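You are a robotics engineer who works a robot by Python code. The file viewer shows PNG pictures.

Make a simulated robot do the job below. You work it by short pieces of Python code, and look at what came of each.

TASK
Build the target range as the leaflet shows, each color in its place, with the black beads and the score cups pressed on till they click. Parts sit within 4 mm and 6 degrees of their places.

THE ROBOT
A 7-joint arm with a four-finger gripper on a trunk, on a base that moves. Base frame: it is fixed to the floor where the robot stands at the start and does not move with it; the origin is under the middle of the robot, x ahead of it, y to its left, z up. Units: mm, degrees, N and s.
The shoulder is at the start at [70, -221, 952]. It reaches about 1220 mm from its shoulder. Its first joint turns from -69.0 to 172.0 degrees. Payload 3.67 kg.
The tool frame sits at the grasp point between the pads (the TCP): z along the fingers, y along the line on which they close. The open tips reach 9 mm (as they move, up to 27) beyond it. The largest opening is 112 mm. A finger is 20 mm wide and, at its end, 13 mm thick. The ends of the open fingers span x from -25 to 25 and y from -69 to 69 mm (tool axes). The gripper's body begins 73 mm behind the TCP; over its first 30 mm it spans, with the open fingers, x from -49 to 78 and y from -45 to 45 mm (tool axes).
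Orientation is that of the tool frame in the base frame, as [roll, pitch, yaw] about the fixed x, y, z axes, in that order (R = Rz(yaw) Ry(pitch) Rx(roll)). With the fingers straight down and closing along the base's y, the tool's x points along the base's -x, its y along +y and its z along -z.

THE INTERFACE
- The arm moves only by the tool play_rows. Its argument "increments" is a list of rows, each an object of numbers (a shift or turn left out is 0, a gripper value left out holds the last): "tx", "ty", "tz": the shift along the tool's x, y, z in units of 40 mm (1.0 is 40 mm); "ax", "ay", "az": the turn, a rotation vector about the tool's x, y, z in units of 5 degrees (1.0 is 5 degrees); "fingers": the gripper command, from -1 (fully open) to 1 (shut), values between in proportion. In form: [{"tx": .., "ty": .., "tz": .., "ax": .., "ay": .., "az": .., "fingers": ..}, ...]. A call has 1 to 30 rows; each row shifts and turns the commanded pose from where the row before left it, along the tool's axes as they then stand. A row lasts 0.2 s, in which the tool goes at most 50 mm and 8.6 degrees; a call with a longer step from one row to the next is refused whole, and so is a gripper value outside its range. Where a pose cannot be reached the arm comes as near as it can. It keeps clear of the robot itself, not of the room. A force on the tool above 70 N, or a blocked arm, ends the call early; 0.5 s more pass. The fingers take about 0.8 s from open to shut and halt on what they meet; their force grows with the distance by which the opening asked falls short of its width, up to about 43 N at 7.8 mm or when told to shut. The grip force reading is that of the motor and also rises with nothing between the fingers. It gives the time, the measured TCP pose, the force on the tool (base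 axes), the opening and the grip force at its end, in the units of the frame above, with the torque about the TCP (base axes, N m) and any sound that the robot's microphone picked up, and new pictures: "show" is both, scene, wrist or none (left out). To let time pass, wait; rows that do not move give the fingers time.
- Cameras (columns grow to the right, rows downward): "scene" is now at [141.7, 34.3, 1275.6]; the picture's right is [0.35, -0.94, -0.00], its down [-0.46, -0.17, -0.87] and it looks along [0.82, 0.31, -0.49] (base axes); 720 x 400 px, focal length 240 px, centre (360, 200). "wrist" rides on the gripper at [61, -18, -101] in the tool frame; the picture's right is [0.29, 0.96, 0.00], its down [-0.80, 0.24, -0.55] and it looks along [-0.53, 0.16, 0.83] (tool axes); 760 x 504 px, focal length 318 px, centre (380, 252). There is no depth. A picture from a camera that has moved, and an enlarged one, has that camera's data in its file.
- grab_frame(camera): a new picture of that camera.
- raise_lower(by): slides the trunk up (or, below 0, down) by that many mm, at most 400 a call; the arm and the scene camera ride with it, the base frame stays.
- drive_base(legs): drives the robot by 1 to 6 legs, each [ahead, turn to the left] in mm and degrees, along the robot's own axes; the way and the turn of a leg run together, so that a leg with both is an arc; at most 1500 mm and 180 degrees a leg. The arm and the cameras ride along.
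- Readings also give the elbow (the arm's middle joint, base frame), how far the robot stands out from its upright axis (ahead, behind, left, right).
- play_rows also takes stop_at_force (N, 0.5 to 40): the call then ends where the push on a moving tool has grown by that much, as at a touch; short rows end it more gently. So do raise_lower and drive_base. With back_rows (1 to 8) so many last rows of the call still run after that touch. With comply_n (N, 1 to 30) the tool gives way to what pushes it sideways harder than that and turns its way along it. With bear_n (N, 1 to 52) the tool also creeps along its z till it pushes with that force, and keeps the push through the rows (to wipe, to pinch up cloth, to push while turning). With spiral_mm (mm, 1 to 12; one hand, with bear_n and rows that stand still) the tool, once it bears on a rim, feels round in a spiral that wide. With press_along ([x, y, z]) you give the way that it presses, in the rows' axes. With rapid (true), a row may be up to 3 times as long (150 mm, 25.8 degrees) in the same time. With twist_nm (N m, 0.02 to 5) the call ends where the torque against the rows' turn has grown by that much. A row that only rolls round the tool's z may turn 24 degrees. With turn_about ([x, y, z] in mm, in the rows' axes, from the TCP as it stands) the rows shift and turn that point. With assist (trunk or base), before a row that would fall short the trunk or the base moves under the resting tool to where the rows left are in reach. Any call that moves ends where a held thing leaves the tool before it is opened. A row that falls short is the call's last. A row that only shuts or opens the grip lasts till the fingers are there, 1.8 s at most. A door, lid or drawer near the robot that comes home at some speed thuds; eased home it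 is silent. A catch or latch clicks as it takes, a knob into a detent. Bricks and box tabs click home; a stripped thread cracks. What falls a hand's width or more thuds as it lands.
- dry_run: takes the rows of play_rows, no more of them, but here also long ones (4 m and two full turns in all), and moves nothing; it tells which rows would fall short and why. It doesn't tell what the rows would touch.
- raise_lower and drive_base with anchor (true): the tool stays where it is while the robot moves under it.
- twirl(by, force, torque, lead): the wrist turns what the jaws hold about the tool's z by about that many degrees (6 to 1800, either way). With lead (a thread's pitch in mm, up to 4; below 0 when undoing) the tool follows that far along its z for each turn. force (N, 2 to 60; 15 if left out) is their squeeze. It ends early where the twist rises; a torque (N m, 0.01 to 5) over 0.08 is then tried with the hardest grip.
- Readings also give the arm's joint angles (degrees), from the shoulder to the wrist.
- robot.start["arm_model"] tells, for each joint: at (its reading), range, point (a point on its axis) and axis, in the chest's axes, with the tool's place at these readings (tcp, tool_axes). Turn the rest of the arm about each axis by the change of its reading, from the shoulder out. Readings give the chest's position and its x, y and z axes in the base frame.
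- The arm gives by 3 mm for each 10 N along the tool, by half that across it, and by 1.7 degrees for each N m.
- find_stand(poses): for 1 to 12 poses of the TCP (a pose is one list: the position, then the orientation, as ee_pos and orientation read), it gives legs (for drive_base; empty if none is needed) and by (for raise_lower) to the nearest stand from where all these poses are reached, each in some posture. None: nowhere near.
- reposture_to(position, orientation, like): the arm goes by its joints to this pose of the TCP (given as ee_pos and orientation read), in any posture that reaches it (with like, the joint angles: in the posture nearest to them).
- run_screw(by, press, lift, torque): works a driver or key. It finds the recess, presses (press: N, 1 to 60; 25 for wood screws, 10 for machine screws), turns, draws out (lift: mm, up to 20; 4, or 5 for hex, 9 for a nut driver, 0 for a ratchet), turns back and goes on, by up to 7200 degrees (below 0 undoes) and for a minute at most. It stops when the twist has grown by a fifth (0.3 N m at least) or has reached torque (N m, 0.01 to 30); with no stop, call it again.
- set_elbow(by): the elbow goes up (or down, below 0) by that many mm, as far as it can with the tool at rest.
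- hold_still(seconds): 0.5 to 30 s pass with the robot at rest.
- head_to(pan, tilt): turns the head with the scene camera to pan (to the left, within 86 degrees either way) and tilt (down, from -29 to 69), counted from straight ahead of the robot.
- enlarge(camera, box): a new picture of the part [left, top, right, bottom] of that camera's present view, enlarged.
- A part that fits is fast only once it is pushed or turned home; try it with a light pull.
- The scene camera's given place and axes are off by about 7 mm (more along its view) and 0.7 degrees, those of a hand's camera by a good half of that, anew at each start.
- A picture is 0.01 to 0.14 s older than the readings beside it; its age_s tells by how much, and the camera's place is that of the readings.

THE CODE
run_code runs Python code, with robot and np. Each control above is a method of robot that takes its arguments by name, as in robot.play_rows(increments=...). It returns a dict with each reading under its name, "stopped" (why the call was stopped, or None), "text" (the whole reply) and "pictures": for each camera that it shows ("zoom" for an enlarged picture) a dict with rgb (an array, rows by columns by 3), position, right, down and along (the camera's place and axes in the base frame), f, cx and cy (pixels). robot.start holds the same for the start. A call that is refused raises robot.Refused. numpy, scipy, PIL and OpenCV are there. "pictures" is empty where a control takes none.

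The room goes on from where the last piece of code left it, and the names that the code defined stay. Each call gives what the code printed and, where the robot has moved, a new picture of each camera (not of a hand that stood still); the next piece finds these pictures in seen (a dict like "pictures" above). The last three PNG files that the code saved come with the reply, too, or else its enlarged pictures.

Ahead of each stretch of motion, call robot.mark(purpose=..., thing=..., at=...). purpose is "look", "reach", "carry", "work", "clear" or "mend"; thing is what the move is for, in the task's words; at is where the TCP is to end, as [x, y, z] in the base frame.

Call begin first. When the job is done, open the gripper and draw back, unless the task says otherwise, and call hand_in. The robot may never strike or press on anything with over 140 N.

Request:
begin()

```text
The code runs in /workdir/runs/start0.
time: 0.0
ee_pos: [607.1, 31.0, 1148.1]
orientation: [-180.0, 0.1, -180.0]
force: [1.0, 0.2, 0.0]
moment: [-0.01, -0.01, 0.0]
grip_width: 112.2
gripper_force: 0.1
joint angles: [169.6, -0.1, 29.1, 95.8, -5.1, -75.1, 30.0]
elbow: [194.4, -202.7, 1459.0]
trunk travel left (down, up): [-400.0, 440.0]
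robot x, y, heading: [0.9, 1.9, 0.1]
stands out: [667.0, 280.0, 300.0, 300.0]
chest position: [-0.1, 0.4, 950.5]
chest axes: [[1.0, 0.0, -0.0001], [0.0, 1.0, 0.0002], [0.0001, -0.0002, 1.0]]
head pan, tilt: [20.6, 29.4]
at 0 s; pictures: scene, wrist
```

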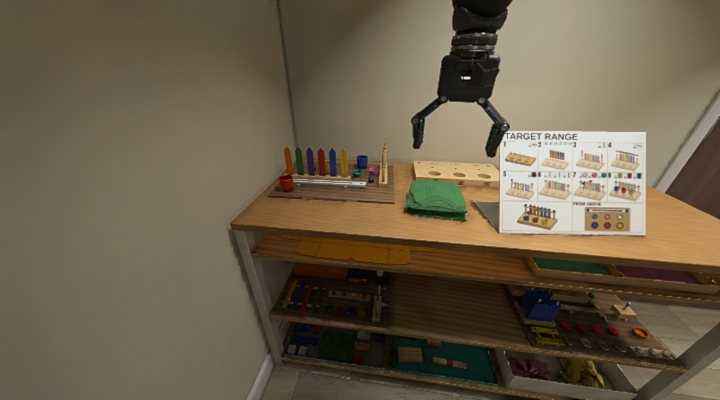

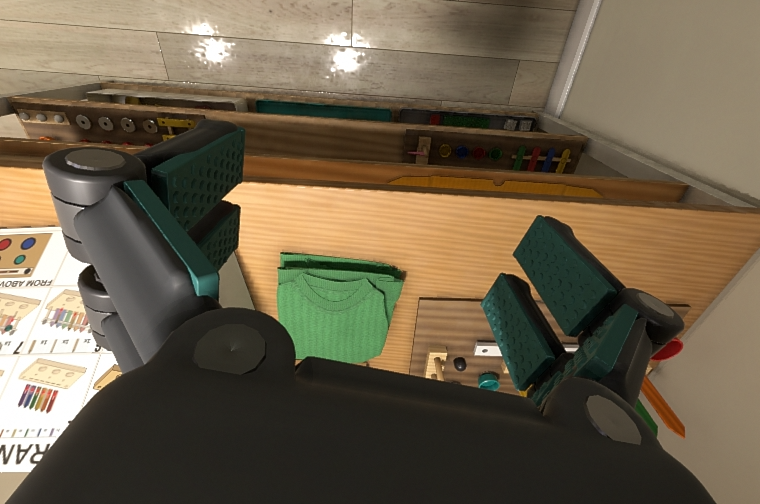

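```python
from PIL import Image
import json
def save(p,name,scale=1):
    im=Image.fromarray(np.asarray(p['rgb']).astype(np.uint8))
    if scale!=1: im=im.resize((int(im.width*scale),int(im.height*scale)),Image.LANCZOS)
    im.save(name)
print({k:v for k,v in robot.start.items() if k not in('pictures','text')})
r=robot.enlarge(camera='scene',box=[495,125,655,240]); z=r['pictures']['zoom']; print(z['rgb'].shape,{k:v for k,v in z.items() if k!='rgb'}); save(z,'a.png')
r=robot.enlarge(camera='scene',box=[265,130,405,210]); save(r['pictures']['zoom'],'b.png')
r=robot.enlarge(camera='scene',box=[395,140,515,230]); save(r['pictures']['zoom'],'c.png')
```

```text
{'stopped': None, 'time': 0.0, 'ee_pos': [607.1, 31.0, 1148.1], 'orientation': [-180.0, 0.1, -180.0], 'force': [1.0, 0.2, 0.0], 'moment': [-0.01, -0.01, 0.0], 'grip_width': 112.2, 'gripper_force': 0.1, 'joint angles': [169.6, -0.1, 29.1, 95.8, -5.1, -75.1, 30.0], 'elbow': [194.4, -202.7, 1459.0], 'trunk travel left (down, up)': [-400.0, 440.0], 'robot x, y, heading': [0.9, 1.9, 0.1], 'stands out': [667.0, 280.0, 300.0, 300.0], 'chest position': [-0.1, 0.4, 950.5], 'chest axes': [[1.0, 0.0, -0.0001], [0.0, 1.0, 0.0002], [0.0001, -0.0002, 1.0]], 'head pan, tilt': [20.6, 29.4], 'arm_model': {'at': [169.6, -0.1, 29.06, 95.82, -5.11, -75.06, 29.96], 'range': [[-66.0, 170.0], [-23.0, 147.0], [-147.0, 147.0], [2.0, 144.0], [-164.0, 164.0], [-115.0, 115.0], [-172.0, 172.0]], 'point': [[69.9, -136.0, 0.1], [69.9, -221.3, 0.1], [98.0, -221.0, 153.6], [195.1, -202.6, 505.8], [333.4, -126.5, 501.4], [606.6, 31.1, 417.4], [606.6, 31.1, 362.4]], 'axis': [[0.0, -1.0, 0.0002], [0.9836, 0.0, -0.1805], [0.1805, 0.0019, 0.9836], [-0.478, 0.8741, 0.086], [0.8369, 0.483, -0.2576], [0.4998, -0.8661, 0.0001], [0.0003, 0.0, -1.0]], 'slides':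 [False, False, False, False, False, False, False], 'tcp': [606.7, 31.1, 195.9], 'tool_axes': [[-1.0, -0.0005, -0.0003], [-0.0005, 1.0, 0.0], [0.0003, 0.0, -1.0]]}}
(400, 720, 3) {'position': array([ 141.7,   34.3, 1275.6]), 'right': array([ 3.524e-01, -9.359e-01, -2.000e-04]), 'down': array([-0.4591, -0.1726, -0.8715]), 'along': array([ 0.8155,  0.3072, -0.4905]), 'f': 833.9, 'cx': -387.8, 'cy': 260.9, 'age_s': 0.096}
at 0 s; pictures: a.png, b.png, c.png
```

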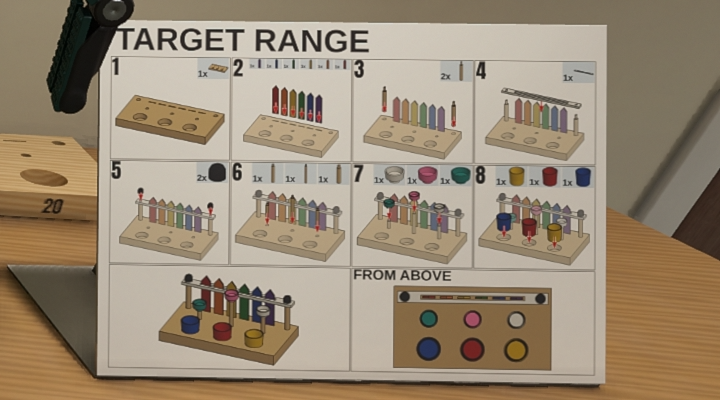

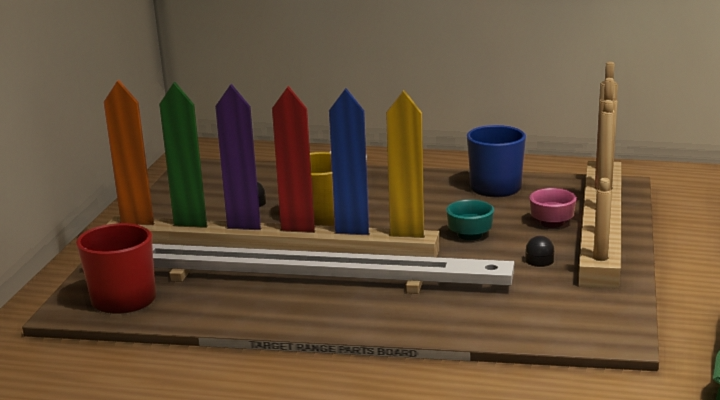

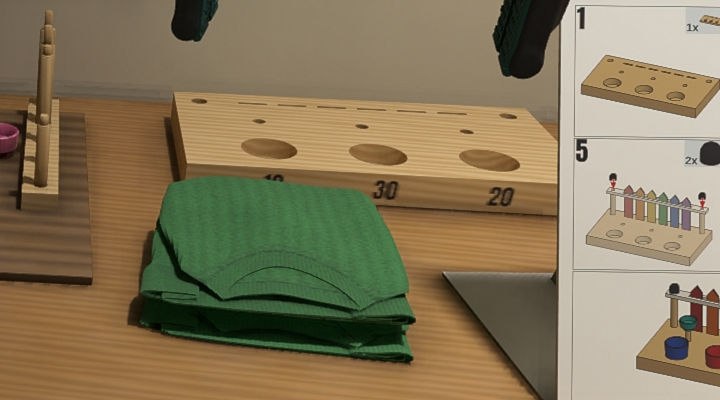

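```python
def zoom(cam,box,name=None,scale=1):
    r=robot.enlarge(camera=cam,box=[int(b) for b in box]); z=r['pictures']['zoom']
    if name: save(z,name,scale)
    return z
zoom('scene',[500,138,578,175],'a.png',1.6)
zoom('scene',[570,138,648,175],'b.png',1.6)
zoom('scene',[500,168,578,205],'c.png',1.6)
```

```text
at 0 s; pictures: a.png, b.png, c.png
```

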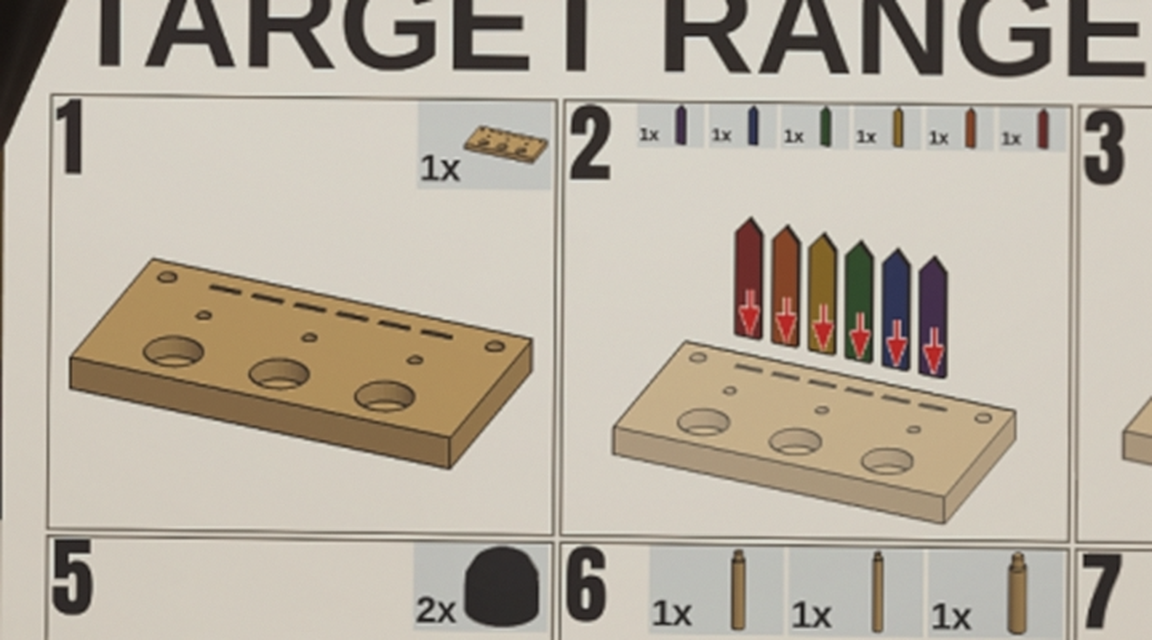

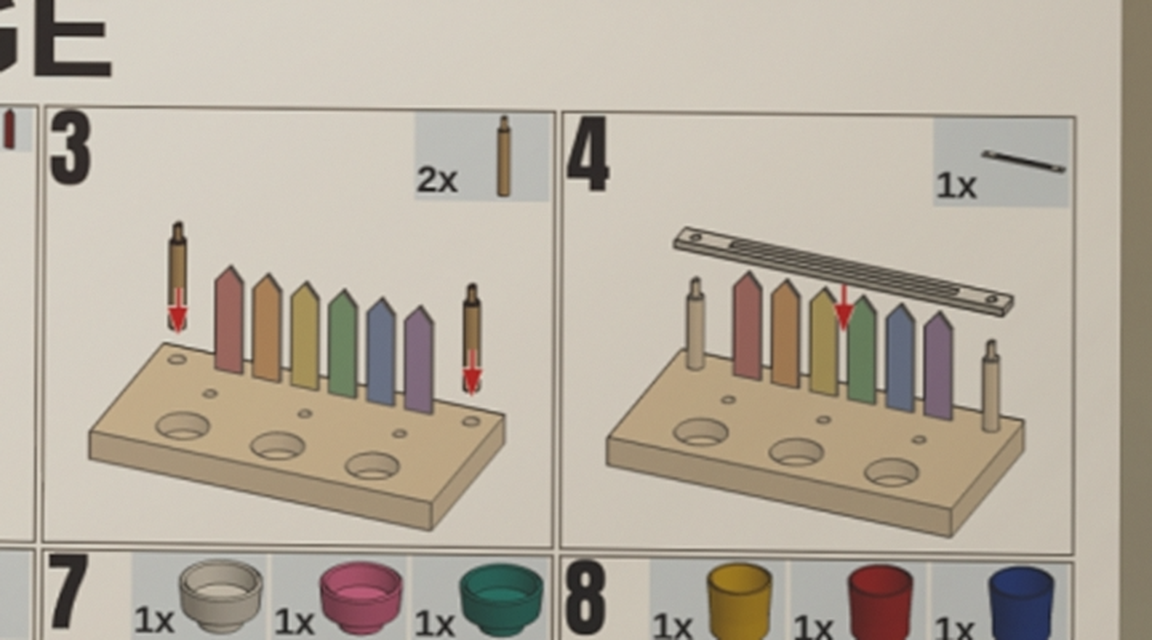

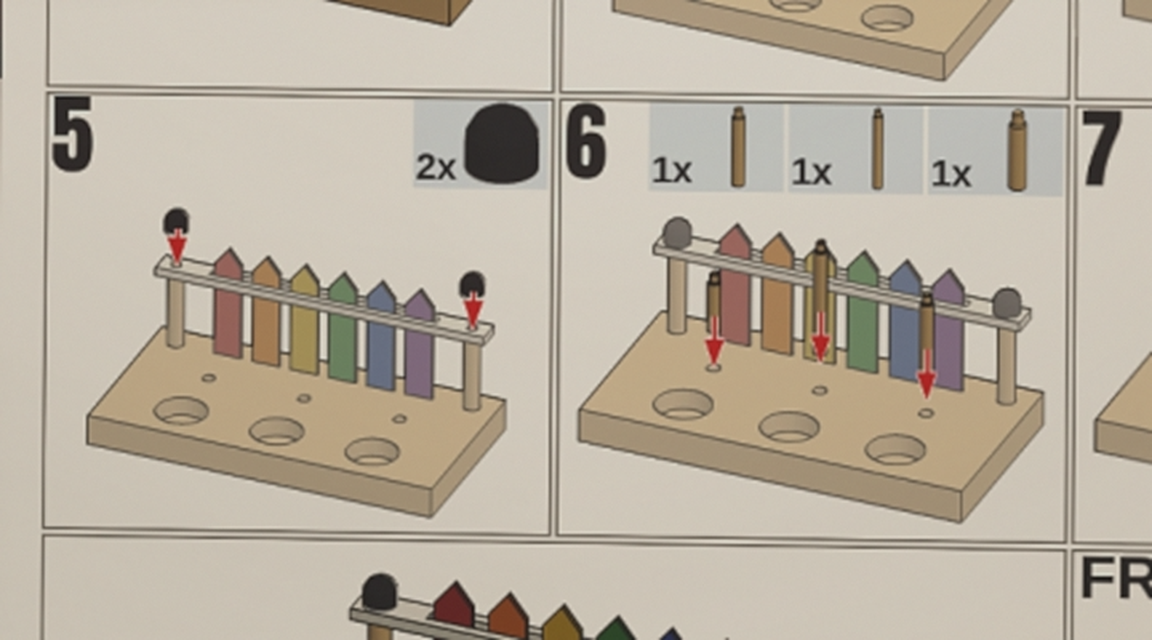

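```python
zoom('scene',[570,168,648,205],'a.png',1.6)
zoom('scene',[508,199,572,234],'b.png',1.6)
zoom('scene',[572,199,640,234],'c.png',1.6)
```

```text
at 0 s; pictures: a.png, b.png, c.png
```

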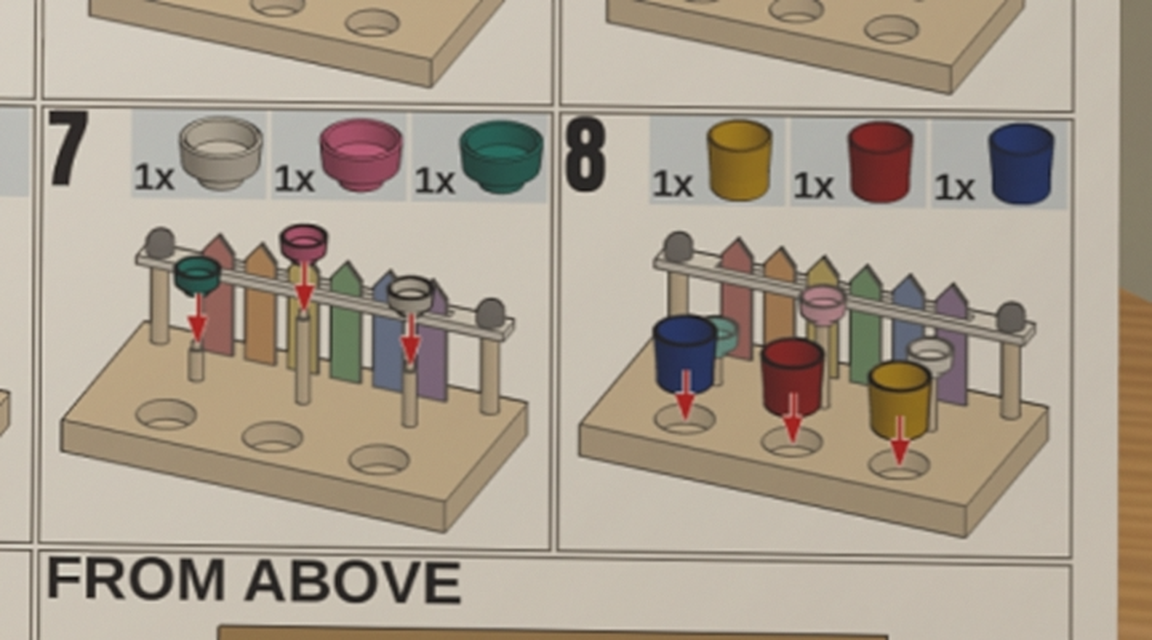

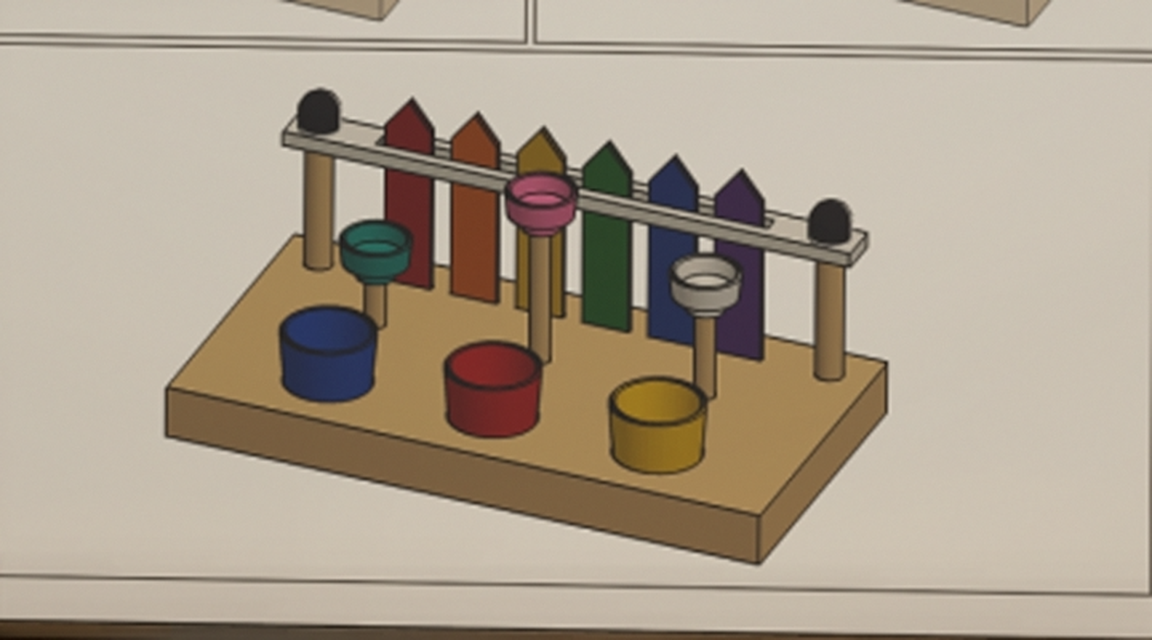

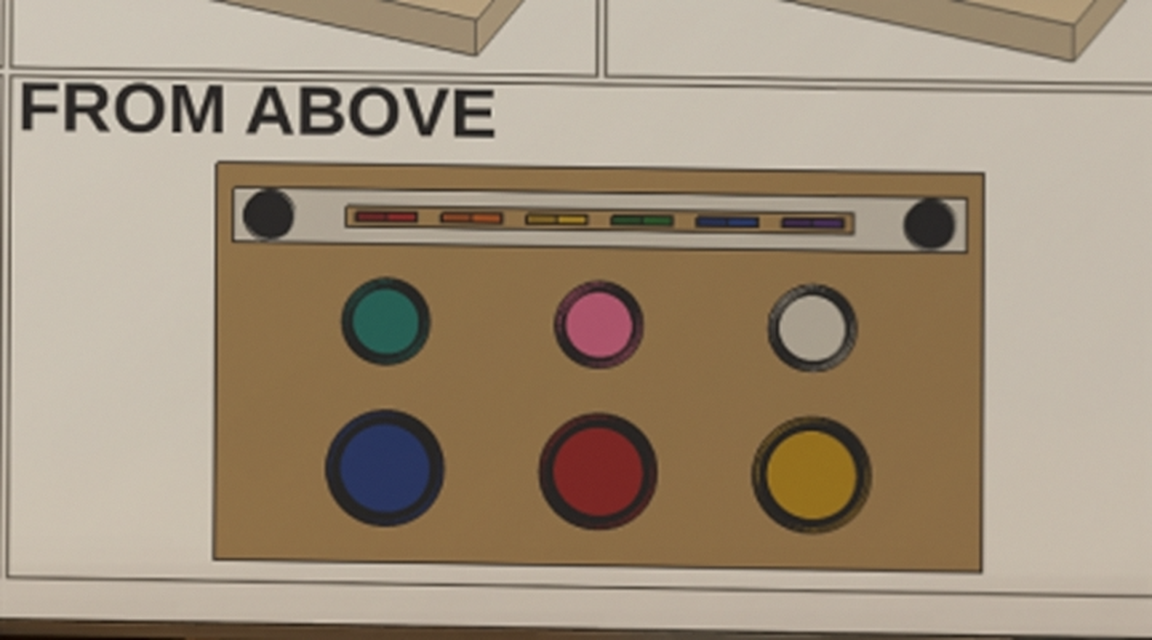

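```python
zA=zoom('scene',[272,140,342,200],'a.png',1.6)
zB=zoom('scene',[330,138,400,200],'b.png',1.6)
zC=zoom('scene',[408,150,508,200],'c.png',1.6)
for z in (zA,zB,zC): print(z['rgb'].shape,z['f'],z['cx'],z['cy'])
```

```text
(400, 720, 3) 1598.3 713.3 400.0
(400, 720, 3) 1546.7 327.7 400.0
(400, 720, 3) 1726.1 -345.6 380.0
at 0 s; pictures: a.png, b.png, c.png
```

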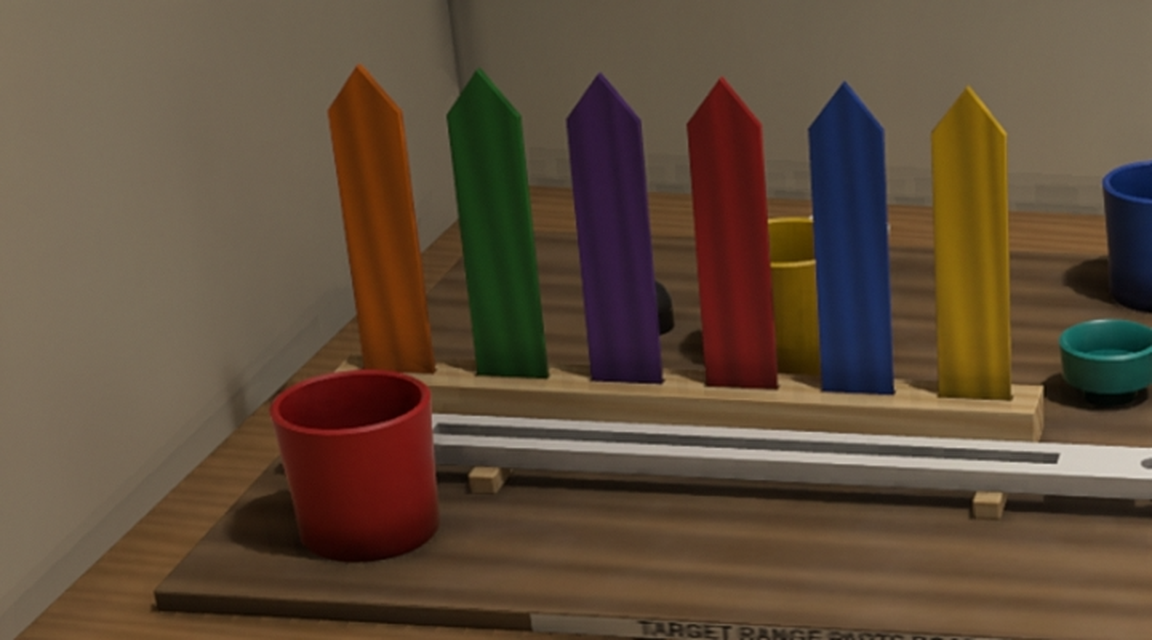

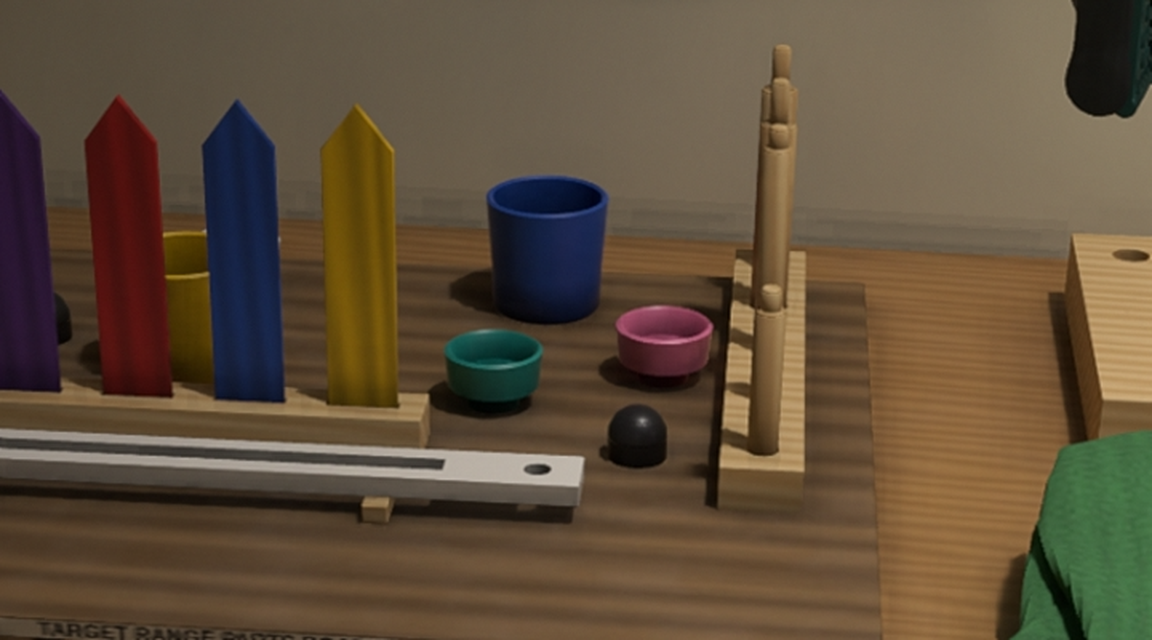

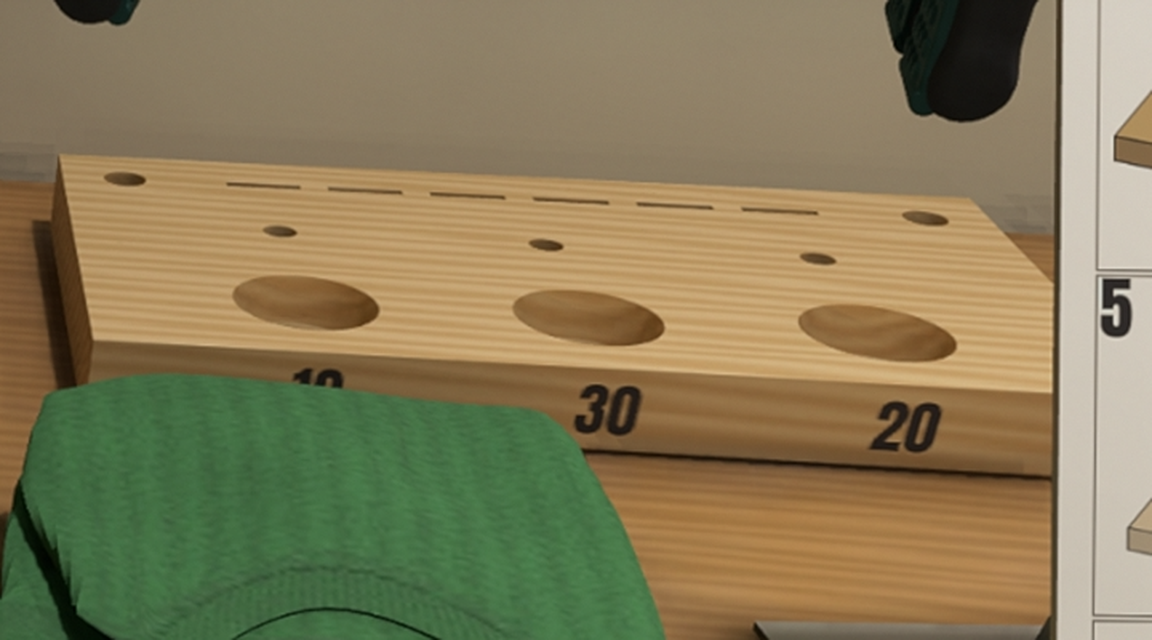

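```python
wA=zoom('wrist',[400,280,560,400],'a.png',1.5)
wB=zoom('wrist',[620,280,760,450],'b.png',1.5)
for z in (wA,wB): print(z['rgb'].shape,{k:v for k,v in z.items() if k!='rgb'})
S0=robot.start['pictures']['scene']; W0=robot.start['pictures']['wrist']
print({k:v for k,v in S0.items() if k!='rgb'});print({k:v for k,v in W0.items() if k!='rgb'})
zD=zoom('scene',[220,150,420,260],'c.png',1.6)
```

```text
(504, 760, 3) {'position': array([ 545.1,   11.4, 1248.2]), 'right': array([-2.873e-01,  9.579e-01,  7.000e-04]), 'down': array([0.7974, 0.2387, 0.5543]), 'along': array([ 0.5307,  0.1597, -0.8323]), 'f': 1335.9, 'cx': -40.0, 'cy': -117.6, 'age_s': 0.109}
(504, 760, 3) {'position': array([ 545.1,   11.4, 1248.2]), 'right': array([-2.873e-01,  9.579e-01,  7.000e-04]), 'down': array([0.7974, 0.2387, 0.5543]), 'along': array([ 0.5307,  0.1597, -0.8323]), 'f': 943.0, 'cx': -366.6, 'cy': -83.0, 'age_s': 0.109}
{'position': array([ 141.7,   34.3, 1275.6]), 'right': array([ 3.524e-01, -9.359e-01, -2.000e-04]), 'down': array([-0.4591, -0.1726, -0.8715]), 'along': array([ 0.8155,  0.3072, -0.4905]), 'f': 239.7, 'cx': 360.0, 'cy': 200.0, 'age_s': 0.096}
{'position': array([ 545.1,   11.4, 1248.2]), 'right': array([-2.873e-01,  9.579e-01,  7.000e-04]), 'down': array([0.7974, 0.2387, 0.5543]), 'along': array([ 0.5307,  0.1597, -0.8323]), 'f': 318.1, 'cx': 380.0, 'cy': 252.0, 'age_s': 0.109}
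at 0 s; pictures: a.png, b.png, c.png
```

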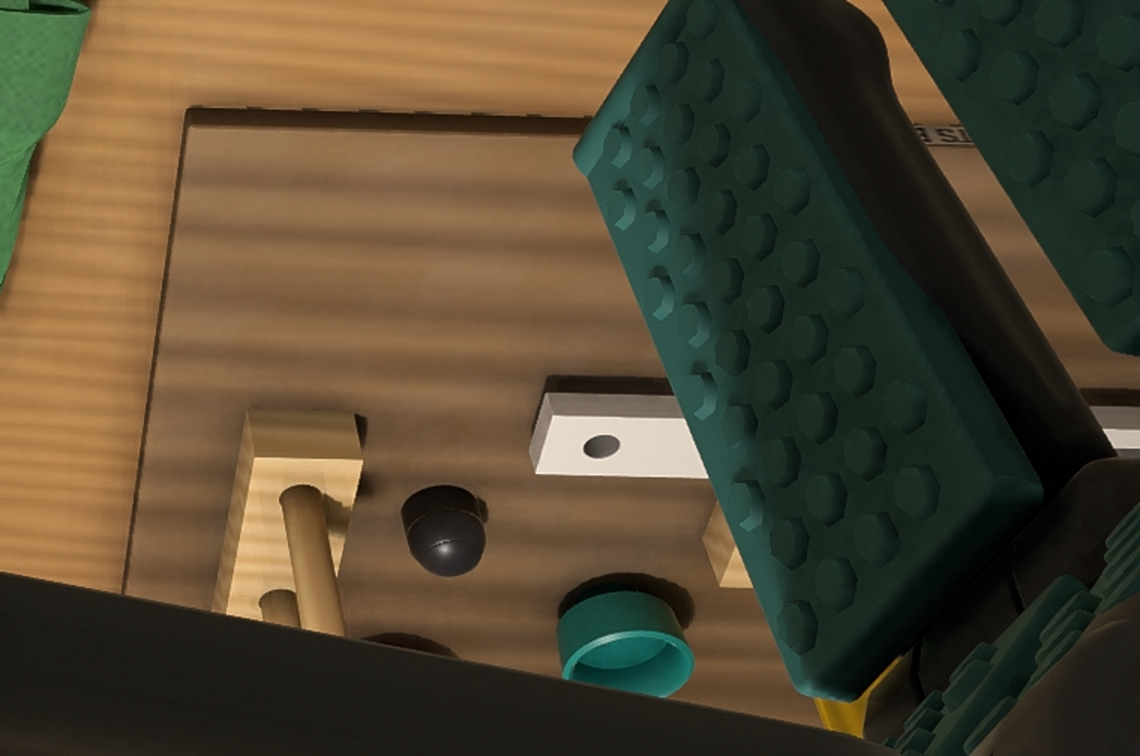

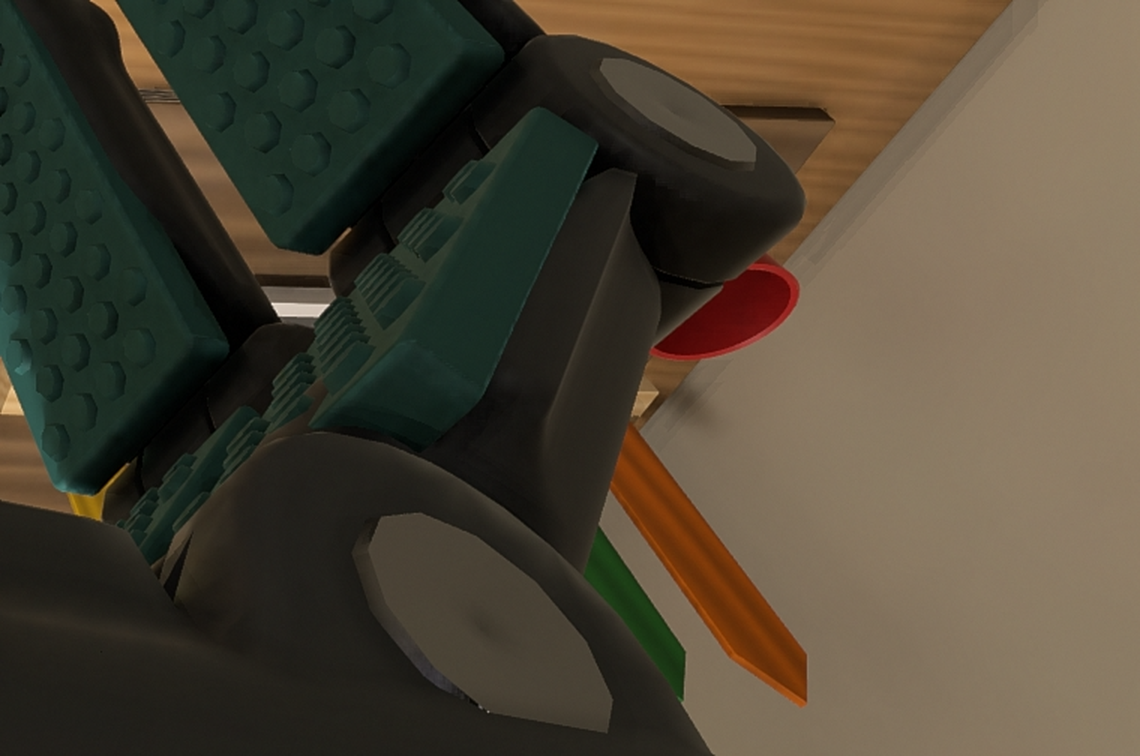

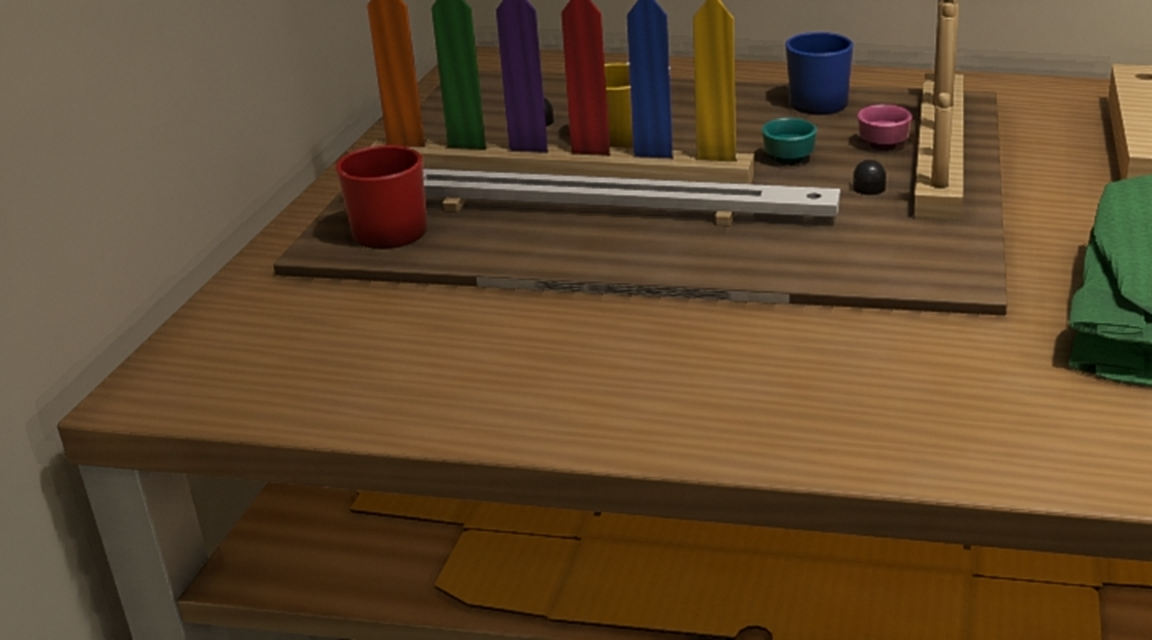

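```python
def ray(p,u,v,s=1.0):
    u=u/s; v=v/s
    d=np.array(p['along'])+np.array(p['right'])*(u-p['cx'])/p['f']+np.array(p['down'])*(v-p['cy'])/p['f']
    return np.array(p['position'],float), d/np.linalg.norm(d)
def tri(*rays):
    A=np.zeros((3,3)); b=np.zeros(3)
    for o,d in rays:
        M=np.eye(3)-np.outer(d,d); A+=M; b+=M@o
    X=np.linalg.solve(A,b)
    return X,[round(float(np.linalg.norm(np.cross(X-o,d))),2) for o,d in rays]
def onz(p,u,v,z,s=1.0):
    o,d=ray(p,u,v,s); return o+d*(z-o[2])/d[2]
def proj(p,X,s=1.0):
    D=np.array(X,float)-p['position']; w=D@p['along']
    return np.array([(p['cx']+p['f']*(D@p['right'])/w)*s,(p['cy']+p['f']*(D@p['down'])/w)*s])
np.set_printoptions(precision=1,suppress=True,linewidth=160)
print('board corner R',tri(ray(zD,1005,306,1.6),ray(wA,187,124,1.5)))
print('board corner L',tri(ray(zD,275,267,1.6),ray(wB,834,121,1.5)))
print('rail hole',tri(ray(zB,537,469,1.6),ray(wA,601,446,1.5)))
print('rail corner',tri(ray(zB,581,487,1.6),ray(wA,546,393,1.5)))
print('rack corner',tri(ray(zB,804,471,1.6),ray(wA,254,457,1.5)))
print('rack corner',tri(ray(zB,720,469,1.6),ray(wA,362,460,1.5)))
print('orange tip',tri(ray(zA,359,65,1.6),ray(wB,804,705,1.5)))
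print('teal rim',tri(ray(zB,493,347,1.6),ray(wA,628,665,1.5)))
```

```text
board corner R (array([870.4, 178. , 852.2]), [0.84, 0.84])
board corner L (array([756.7, 632.7, 849.1]), [1.93, 1.93])
rail hole (array([936.7, 327.4, 871.5]), [1.68, 1.68])
rail corner (array([918.5, 302. , 875.1]), [3.56, 3.56])
rack corner (array([965.2, 231.5, 874.7]), [0.98, 0.98])
rack corner (array([959.9, 262.8, 872.7]), [0.94, 0.94])
orange tip (array([917.2, 638. , 990.8]), [3.29, 3.29])
teal rim (array([1017.7,  376.1,  881.2]), [2.96, 2.96])
at 0 s; pictures: none, as the robot has not moved
```

```python
th=np.radians(14.0); E1=np.array([np.cos(th),np.sin(th),0]); E2=np.array([-np.sin(th),np.cos(th),0])
def T(X): X=np.array(X); return np.array([X@E1,X@E2,X[2]])
def pr(n,X): print(f'{n:22s}',X,' table:',T(X))
pr('table corner',onz(zD,59,424,844,1.6)); pr('table edge',onz(zD,1150,524,844,1.6))
pr('table back L',onz(zA,530,185,844,1.6)); pr('table back',onz(zB,1060,255,844,1.6))
pr('board FR',onz(zD,1005,306,851,1.6));pr('board FL',onz(zD,275,267,851,1.6));pr('board BR',onz(zB,864,284,851,1.6))
for n,u,v in [('orange',359,65),('green',479,68),('purple',600,73),('red',722,78),('blue',845,82),('yellow',968,86)]:
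    pr(n,onz(zA,u,v,991,1.6))
for n,u,v in [('orange',398,372),('green',512,377),('purple',627,382),('red',742,387),('blue',858,392),('yellow',975,398)]:
    pr(n+' foot',onz(zA,u,v,873,1.6))
for zz in (870,875,880):
  print(zz)
  for n,u,v in [('BL',59,155),('BR',971,198),('FL',93,340),('postL',125,179),('postR',925,218),('s1',263,186),('s6',780,211),('st1',280,231),('st2',546,245),('st3',818,259),('c1',306,302),('c2',588,317),('c3',877,333)]:
    pr(n,onz(zC,u,v,zz,1.6))
pr('base bottom',onz(zC,1050,474,844,1.6));pr('base bottom',onz(zC,590,449,844,1.6))
pr('leaflet BL',onz(S0,499.5,233,844));pr('leaflet BR',onz(S0,645,236,844));pr('leaflet stand',onz(S0,471,201,844))
pr('shirt',onz(S0,405,213,844));pr('shirt',onz(S0,467,221,844));pr('shirt',onz(S0,414,180,885));pr('shirt',onz(S0,458,183,885))
```

```text
table corner           [578.1 633.5 844. ]  table: [714.2 474.8 844. ]
table edge             [700.8  64.9 844. ]  table: [ 695.7 -106.5  844. ]
table back L           [1187.8  757.   844. ]  table: [1335.7  447.2  844. ]
table back             [1312.9  194.2  844. ]  table: [1320.8 -129.2  844. ]
board FR               [873.3 179.3 851. ]  table: [890.7 -37.2 851. ]
board FL               [756.5 633.3 851. ]  table: [887.2 431.5 851. ]
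board BR               [1223.  271.  851.]  table: [1252.2  -32.9  851. ]
orange                 [925.4 645.4 991. ]  table: [1054.1  402.3  991. ]
green                  [938.1 600.8 991. ]  table: [1055.6  356.   991. ]
purple                 [948.6 554.8 991. ]  table: [1054.6  308.8  991. ]
red                    [959.1 509.  991. ]  table: [1053.8  261.8  991. ]
blue                   [970.8 463.9 991. ]  table: [1054.2  215.2  991. ]
yellow                 [982.3 419.2 991. ]  table: [1054.5  169.1  991. ]
orange foot            [909.5 636.8 873. ]  table: [1036.6  397.9  873. ]
green foot             [921.1 592.  873. ]  table: [1037.   351.6  873. ]
purple foot            [932.8 547.2 873. ]  table: [1037.4  305.3  873. ]
red foot               [944.3 502.8 873. ]  table: [1037.9  259.4  873. ]
blue foot              [955.9 458.4 873. ]  table: [1038.4  213.5  873. ]
yellow foot            [966.6 413.6 873. ]  table: [1038.   167.5  873. ]
870
BL                     [1272.3  183.8  870. ]  table: [1278.9 -129.4  870. ]
BR                     [1352.2 -171.9  870. ]  table: [1270.5 -493.9  870. ]
FL                     [1083.3  139.2  870. ]  table: [1084.8 -127.   870. ]
postL                  [1253.2  153.4  870. ]  table: [1253.1 -154.4  870. ]
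postR                  [1321.3 -152.5  870. ]  table: [1245.2 -467.6  870. ]
s1                     [1265.    99.1  870. ]  table: [1251.4 -209.9  870. ]
s6                     [1309.2  -98.6  870. ]  table: [1246.5 -412.4  870. ]
st1                    [1216.2   87.2  870. ]  table: [1201.2 -209.6  870. ]
st2                    [1237.7  -11.6  870. ]  table: [1198.1 -310.6  870. ]
st3                    [1259.4 -110.2  870. ]  table: [1195.3 -411.6  870. ]
c1                     [1146.4   70.6  870. ]  table: [1129.4 -208.9  870. ]
c2                     [1168.5  -28.   870. ]  table: [1127.  -309.9  870. ]
c3                     [1190.  -126.6  870. ]  table: [1124.  -410.7  870. ]
875
BL                     [1258.3  182.   875. ]  table: [1265.  -127.9  875. ]
BR                     [1337.3 -169.3  875. ]  table: [1256.6 -487.8  875. ]
FL                     [1071.7  138.   875. ]  table: [1073.2 -125.4  875. ]
postL                  [1239.5  151.9  875. ]  table: [1239.4 -152.5  875. ]
postR                  [1306.8 -150.2  875. ]  table: [1231.6 -461.9  875. ]
s1                     [1251.1   98.3  875. ]  table: [1237.7 -207.3  875. ]
s6                     [1294.8  -97.   875. ]  table: [1232.9 -407.3  875. ]
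st1                    [1203.    86.6  875. ]  table: [1188.2 -207.   875. ]
st2                    [1224.2  -11.   875. ]  table: [1185.1 -306.8  875. ]
st3                    [1245.6 -108.5  875. ]  table: [1182.4 -406.6  875. ]
c1                     [1134.    70.1  875. ]  table: [1117.3 -206.3  875. ]
c2                     [1155.8  -27.2  875. ]  table: [1114.9 -306.1  875. ]
c3                     [1177.  -124.6  875. ]  table: [1111.9 -405.7  875. ]
880
BL                     [1244.4  180.1  880. ]  table: [1251.  -126.3  880. ]
BR                     [1322.4 -166.8  880. ]  table: [1242.8 -481.7  880. ]
FL                     [1060.1  136.7  880. ]  table: [1061.7 -123.9  880. ]
postL                  [1225.8  150.4  880. ]  table: [1225.8 -150.6  880. ]
postR                  [1292.2 -147.9  880. ]  table: [1218.1 -456.1  880. ]
s1                     [1237.3   97.5  880. ]  table: [1224.1 -204.8  880. ]
s6                     [1280.4  -95.3  880. ]  table: [1219.3 -402.3  880. ]
st1                    [1189.8   85.9  880. ]  table: [1175.2 -204.5  880. ]
st2                    [1210.6  -10.4  880. ]  table: [1172.2 -303.   880. ]
st3                    [1231.8 -106.7  880. ]  table: [1169.4 -401.5  880. ]
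c1                     [1121.6   69.7  880. ]  table: [1105.2 -203.7  880. ]
c2                     [1143.2  -26.5  880. ]  table: [1102.8 -302.2  880. ]
c3                     [1164.1 -122.6  880. ]  table: [1099.9 -400.6  880. ]
base bottom            [1145.1 -184.8  844. ]  table: [1066.4 -456.4  844. ]
base bottom            [1109.7  -34.5  844. ]  table: [1068.4 -301.9  844. ]
leaflet BL             [ 818.4 -150.4  844. ]  table: [ 757.7 -343.9  844. ]
leaflet BR             [ 950.9 -543.   844. ]  table: [ 791.3 -756.9  844. ]
leaflet stand          [994.7 -76.5 844. ]  table: [ 946.6 -314.9  844. ]
shirt                  [829.3 132.3 844. ]  table: [836.6 -72.2 844. ]
shirt                  [851.7 -61.4 844. ]  table: [ 811.5 -265.6  844. ]
shirt                  [1014.1  137.8  885. ]  table: [1017.3 -111.6  885. ]
shirt                  [1045.5  -23.3  885. ]  table: [1008.8 -275.5  885. ]
at 0 s; pictures: none, as the robot has not moved
```

```python
from scipy.spatial.transform import Rotation as Rot
from scipy.optimize import least_squares
AM=robot.start['arm_model']
def fk(q,full=False):
    R=np.eye(3); t=np.zeros(3); pts=[]
    for i in range(7):
        a=np.array(AM['axis'][i]); a=a/np.linalg.norm(a); p=np.array(AM['point'][i])
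        pts.append(R@p+t)
        Ri=Rot.from_rotvec(a*np.radians(q[i]-AM['at'][i])).as_matrix()
        t=t+R@(p-Ri@p); R=R@Ri
    P=R@np.array(AM['tcp'])+t; Rt=R@np.array(AM['tool_axes']).T
    return (P,Rt,pts) if full else (P,Rt)
P,Rt,pts=fk(AM['at'],True)
print(np.linalg.norm(pts[3]-pts[1]),np.linalg.norm(pts[5]-pts[3]),np.linalg.norm(P-pts[5]))
def Rdown(yaw):
    # tool z down, tool x pointing at azimuth yaw (deg, base frame)
    a=np.radians(yaw); x=np.array([np.cos(a),np.sin(a),0]); z=np.array([0,0,-1.]); return np.column_stack([x,np.cross(z,x),z])
def B(x,y,z): return x*E1+y*E2+np.array([0,0,z])
def rpy(R): return Rot.from_matrix(R).as_euler('xyz',degrees=True)
poses=[(B(1045,400,960),14-90),(B(1045,400,1100),14-90),(B(1235,-207,975),14-90),(B(1232,-462,960),14-90),(B(1150,330,865),14-90),(B(940,370,880),14-90),(B(1110,-405,900),194),(B(1100,0,930),194)]
r=robot.find_stand(poses=[list(map(float,p))+list(map(float,rpy(Rdown(y)))) for p,y in poses]); print(r['text'])
lo=np.array([r_[0] for r_ in AM['range']]); hi=np.array([r_[1] for r_ in AM['range']])
def ik(Pc,Rc,q0):
    f=lambda q: np.concatenate([(fk(q)[0]-Pc),300*Rot.from_matrix(fk(q)[1]@Rc.T).as_rotvec(),0.01*(q-q0)])
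    s=least_squares(f,np.clip(q0,lo+.1,hi-.1),bounds=(lo,hi)); return s.x,np.linalg.norm(s.fun[:6])
Rtab=Rot.from_euler('z',14,degrees=True).as_matrix()
for sx,sy,cz in [(300,70,950),(300,70,1100),(300,70,1200)]:
    print(sx,sy,cz); q=np.array(AM['at'])
    for p,y in poses:
        Pc=Rtab.T@(p-B(sx,sy,cz)); q1,e=ik(Pc,Rtab.T@Rdown(y),q)
        _,_,pts=fk(q1,True); print(T(p),q1,round(e,1),'elbow',pts[3]+[sx,sy,cz],round(np.linalg.norm(pts[5]-pts[1])))
pr('leaflet top', tri(ray(S0,503,131.5),(onz(S0,499.5,233,844),np.array([0.25*E1[0],0.25*E1[1],0.968])))[0])
```

```text
521.3033857553584 481.41717875456004 221.50002257336226
legs: [[0.0, 21.8], [403.9, 0.0], [0.0, 8.2]]
by: 100.0
300 70 950
[1045.  400.  960.] [134.2 -19.   45.5  60.3 -21.3 -75.5 -39.5] 0.0 elbow [ 733.9   43.1 1268.7] 902
[1045.  400. 1100.] [138.1 -20.9  45.1  46.6 -16.6 -89.9 -43.4] 0.0 elbow [ 707.4   58.5 1287.5] 947
[1235. -207.  975.] [130.9  19.   29.2  60.4 -34.3 -79.8 -75.9] 0.0 elbow [ 766.7 -303.7 1251.9] 901
[1232. -462.  960.] [127.2  29.7  22.6  47.4 -35.9 -84.2 -95.2] 0.0 elbow [ 755.4 -397.1 1200.6] 945
[1150.  330.  865.] [123.2 -16.9  38.4  53.3 -24.4 -73.  -47.1] 0.0 elbow [ 796.3   21.9 1194.9] 927
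[940. 370. 880.] [138.7 -13.5  50.   85.  -26.8 -60.5 -28.8] 0.0 elbow [ 716.7   -2.3 1309.6] 787
[1110. -405.  900.] [144.8  27.9   4.6  82.4 -28.4 -63.6   0.5] 0.0 elbow [ 665.5 -391.7 1305.9] 801
[1100.   -0.  930.] [145.3   1.8  19.2  87.7 -14.1 -60.3  22.1] 0.0 elbow [ 694.  -155.4 1358.4] 772
300 70 1100
[1045.  400.  960.] [126.9 -20.1  42.8  66.8 -26.  -63.5 -36.2] 0.0 elbow [ 769.7   51.  1366.5] 875
[1045.  400. 1100.] [133.8 -19.   45.4  60.9 -21.6 -74.6 -39.2] 0.0 elbow [ 736.2   43.  1416.1] 899
[1235. -207.  975.] [124.6  20.7  28.   67.5 -37.6 -67.5 -73. ] 0.0 elbow [ 793.7 -319.  1353.1] 872
[1232. -462.  960.] [121.3  32.6  22.6  55.3 -38.1 -71.9 -92.5] 0.0 elbow [ 768.1 -419.5 1303.1] 920
[1150.  330.  865.] [114.7 -18.   35.5  56.2 -28.3 -62.8 -44.9] 0.0 elbow [ 825.8   29.3 1276.9] 917
[940. 370. 880.] [129.9 -17.7  44.9  87.7 -32.4 -49.  -25. ] 0.0 elbow [ 760.8   31.2 1392.8] 772
[1110. -405.  900.] [135.3  28.7   3.8  85.8 -29.9 -50.9   1.7] 0.0 elbow [ 717.3 -398.6 1399.9] 783
[1100.   -0.  930.] [136.6  -0.1  16.9  92.1 -15.8 -46.9  23.4] 0.0 elbow [ 752.5 -139.8 1454. ] 747
300 70 1200
[1045.  400.  960.] [120.5 -21.9  39.8  67.6 -28.9 -56.9 -34.5] 0.0 elbow [ 792.4   64.2 1416.4] 872
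[1045.  400. 1100.] [129.1 -19.6  43.8  65.7 -24.7 -66.4 -37. ] 0.0 elbow [ 760.    47.2 1483.2] 880
[1235. -207.  975.] [118.7  20.7  27.2  68.8 -39.4 -60.5 -71.9] 0.0 elbow [ 817.4 -319.4 1408. ] 867
[1232. -462.  960.] [115.1  33.1  23.   56.3 -38.6 -65.1 -92. ] 0.0 elbow [ 785.6 -423.5 1357.6] 917
[1150.  330.  865.] [107.4 -19.4  32.5  54.2 -30.4 -57.9 -44.4] 0.0 elbow [ 840.9   40.3 1315.1] 924
[940. 370. 880.] [122.7 -21.1  40.4  86.5 -35.8 -42.7 -22.8] 0.0 elbow [ 785.8   58.2 1434.3] 779
[1110. -405.  900.] [127.2  28.7   4.3  85.2 -30.4 -43.5   2. ] 0.0 elbow [ 756.  -398.9 1447.8] 786
[1100.   -0.  930.] [129.3  -1.8  15.1  92.1 -16.8 -39.2  24.2] 0.0 elbow [ 794.4 -125.8 1501.6] 747
leaflet top            [ 890.9 -114.9 1120.3]  table: [ 836.6 -327.  1120.3]
at 0 s; pictures: scene, wrist
```

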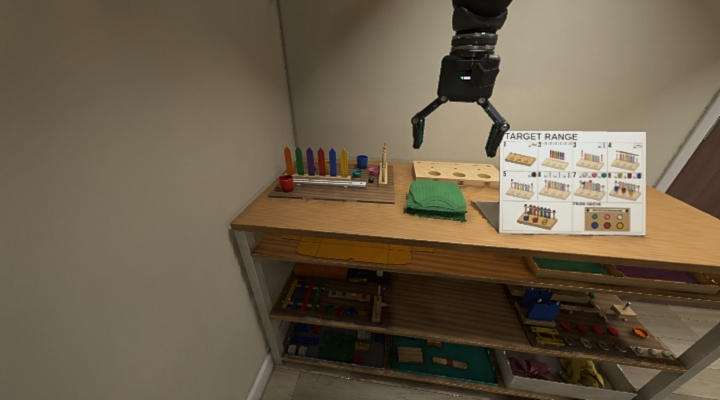

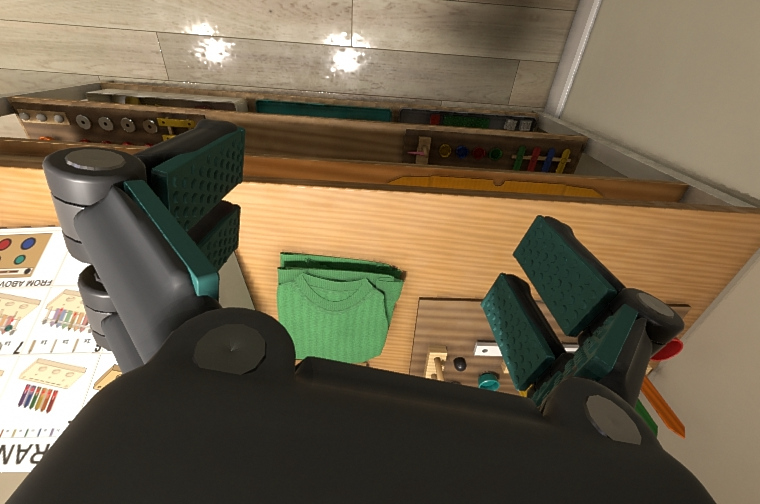

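```python
def brief(r):
    print({k:r[k] for k in ('stopped','time','ee_pos','orientation','force','grip_width','gripper_force') if k in r}, 'T:',T(r['ee_pos']))
    for k in r:
        if k not in ('stopped','time','ee_pos','orientation','force','grip_width','gripper_force','text','pictures','moment','joint angles','elbow','trunk travel left (down, up)','robot x, y, heading','stands out','chest position','chest axes','head pan, tilt'): print('  ',k,':',r[k])
robot.mark(purpose='reach',thing='red slat',at=[868,386,1318])
r=robot.raise_lower(by=170); print(r['text'])
r=robot.drive_base(legs=[[100,37.4],[247,-17.4]]); print(r['text'])
LAST=r
```

```text
time: 2.6
ee_pos: [607.1, 31.0, 1317.2]
orientation: [-180.0, 0.1, -180.0]
force: [0.3, -0.2, -0.5]
moment: [-0.01, 0.02, -0.04]
grip_width: 112.2
gripper_force: 0.0
joint angles: [169.6, -0.1, 29.0, 95.8, -5.1, -75.0, 29.9]
elbow: [196.1, -204.0, 1626.2]
trunk travel left (down, up): [-570.0, 270.0]
robot x, y, heading: [0.9, 1.9, 0.1]
stands out: [667.0, 280.0, 300.0, 300.0]
chest position: [0.2, -0.0, 1121.8]
chest axes: [[1.0, 0.0, -0.0002], [0.0, 1.0, 0.0003], [0.0002, -0.0003, 1.0]]
head pan, tilt: [20.6, 29.4]
time: 6.8
ee_pos: [861.7, 405.0, 1318.0]
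orientation: [-179.9, 0.1, -158.7]
force: [-0.2, -0.1, -0.3]
moment: [0.01, 0.02, 0.01]
grip_width: 112.2
gripper_force: 0.0
joint angles: [169.6, -0.1, 29.0, 95.8, -5.1, -75.1, 29.9]
elbow: [562.1, 40.7, 1625.8]
trunk travel left (down, up): [-570.0, 270.0]
robot x, y, heading: [304.6, 154.7, 21.6]
stands out: [667.0, 280.0, 300.0, 300.0]
chest position: [307.5, 155.7, 1121.0]
chest axes: [[0.9317, 0.3633, -0.0002], [-0.3633, 0.9317, 0.0001], [0.0002, 0.0, 1.0]]
head pan, tilt: [20.6, 29.4]
at 7 s; pictures: scene, wrist
```

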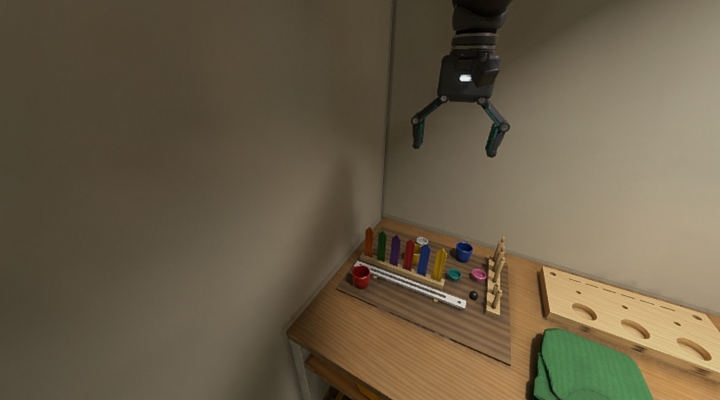

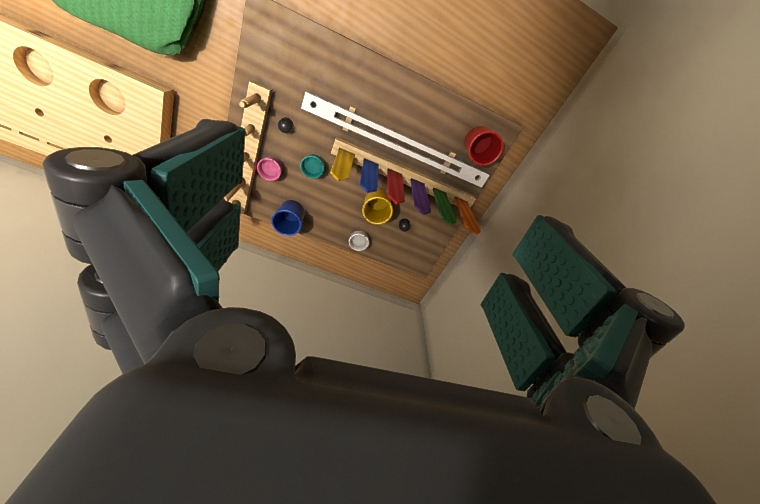

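```python
W1=seen['wrist']; S1=seen['scene']
w1a=zoom('wrist',[225,70,365,250],'a.png',1.5)
w1b=zoom('wrist',[330,110,520,260],'b.png',1.5)
w1c=zoom('wrist',[0,20,200,170],'c.png',1.5)
s1a=zoom('scene',[340,220,450,300]); s1b=zoom('scene',[430,230,540,320]); s1c=zoom('scene',[535,260,720,380])
robot.mark(purpose='look',thing='parts board and base',at=[861.7,405.0,1318.0])
r=robot.head_to(pan=-18,tilt=40); print(r['text']); LAST=r
```

```text
time: 8.3
ee_pos: [861.7, 404.8, 1318.0]
orientation: [-179.9, 0.1, -158.7]
force: [0.0, 0.1, -0.1]
moment: [0.0, 0.0, 0.02]
grip_width: 112.2
gripper_force: 0.1
joint angles: [169.6, -0.1, 29.0, 95.8, -5.1, -75.1, 29.9]
elbow: [562.1, 40.7, 1625.8]
trunk travel left (down, up): [-570.0, 270.0]
robot x, y, heading: [304.6, 154.7, 21.6]
stands out: [667.0, 280.0, 300.0, 300.0]
chest position: [307.5, 155.5, 1120.9]
chest axes: [[0.9317, 0.3633, -0.0001], [-0.3633, 0.9317, 0.0002], [0.0002, -0.0001, 1.0]]
head pan, tilt: [-18.0, 40.1]
at 8 s; pictures: scene, wrist, a.png, b.png, c.png
```

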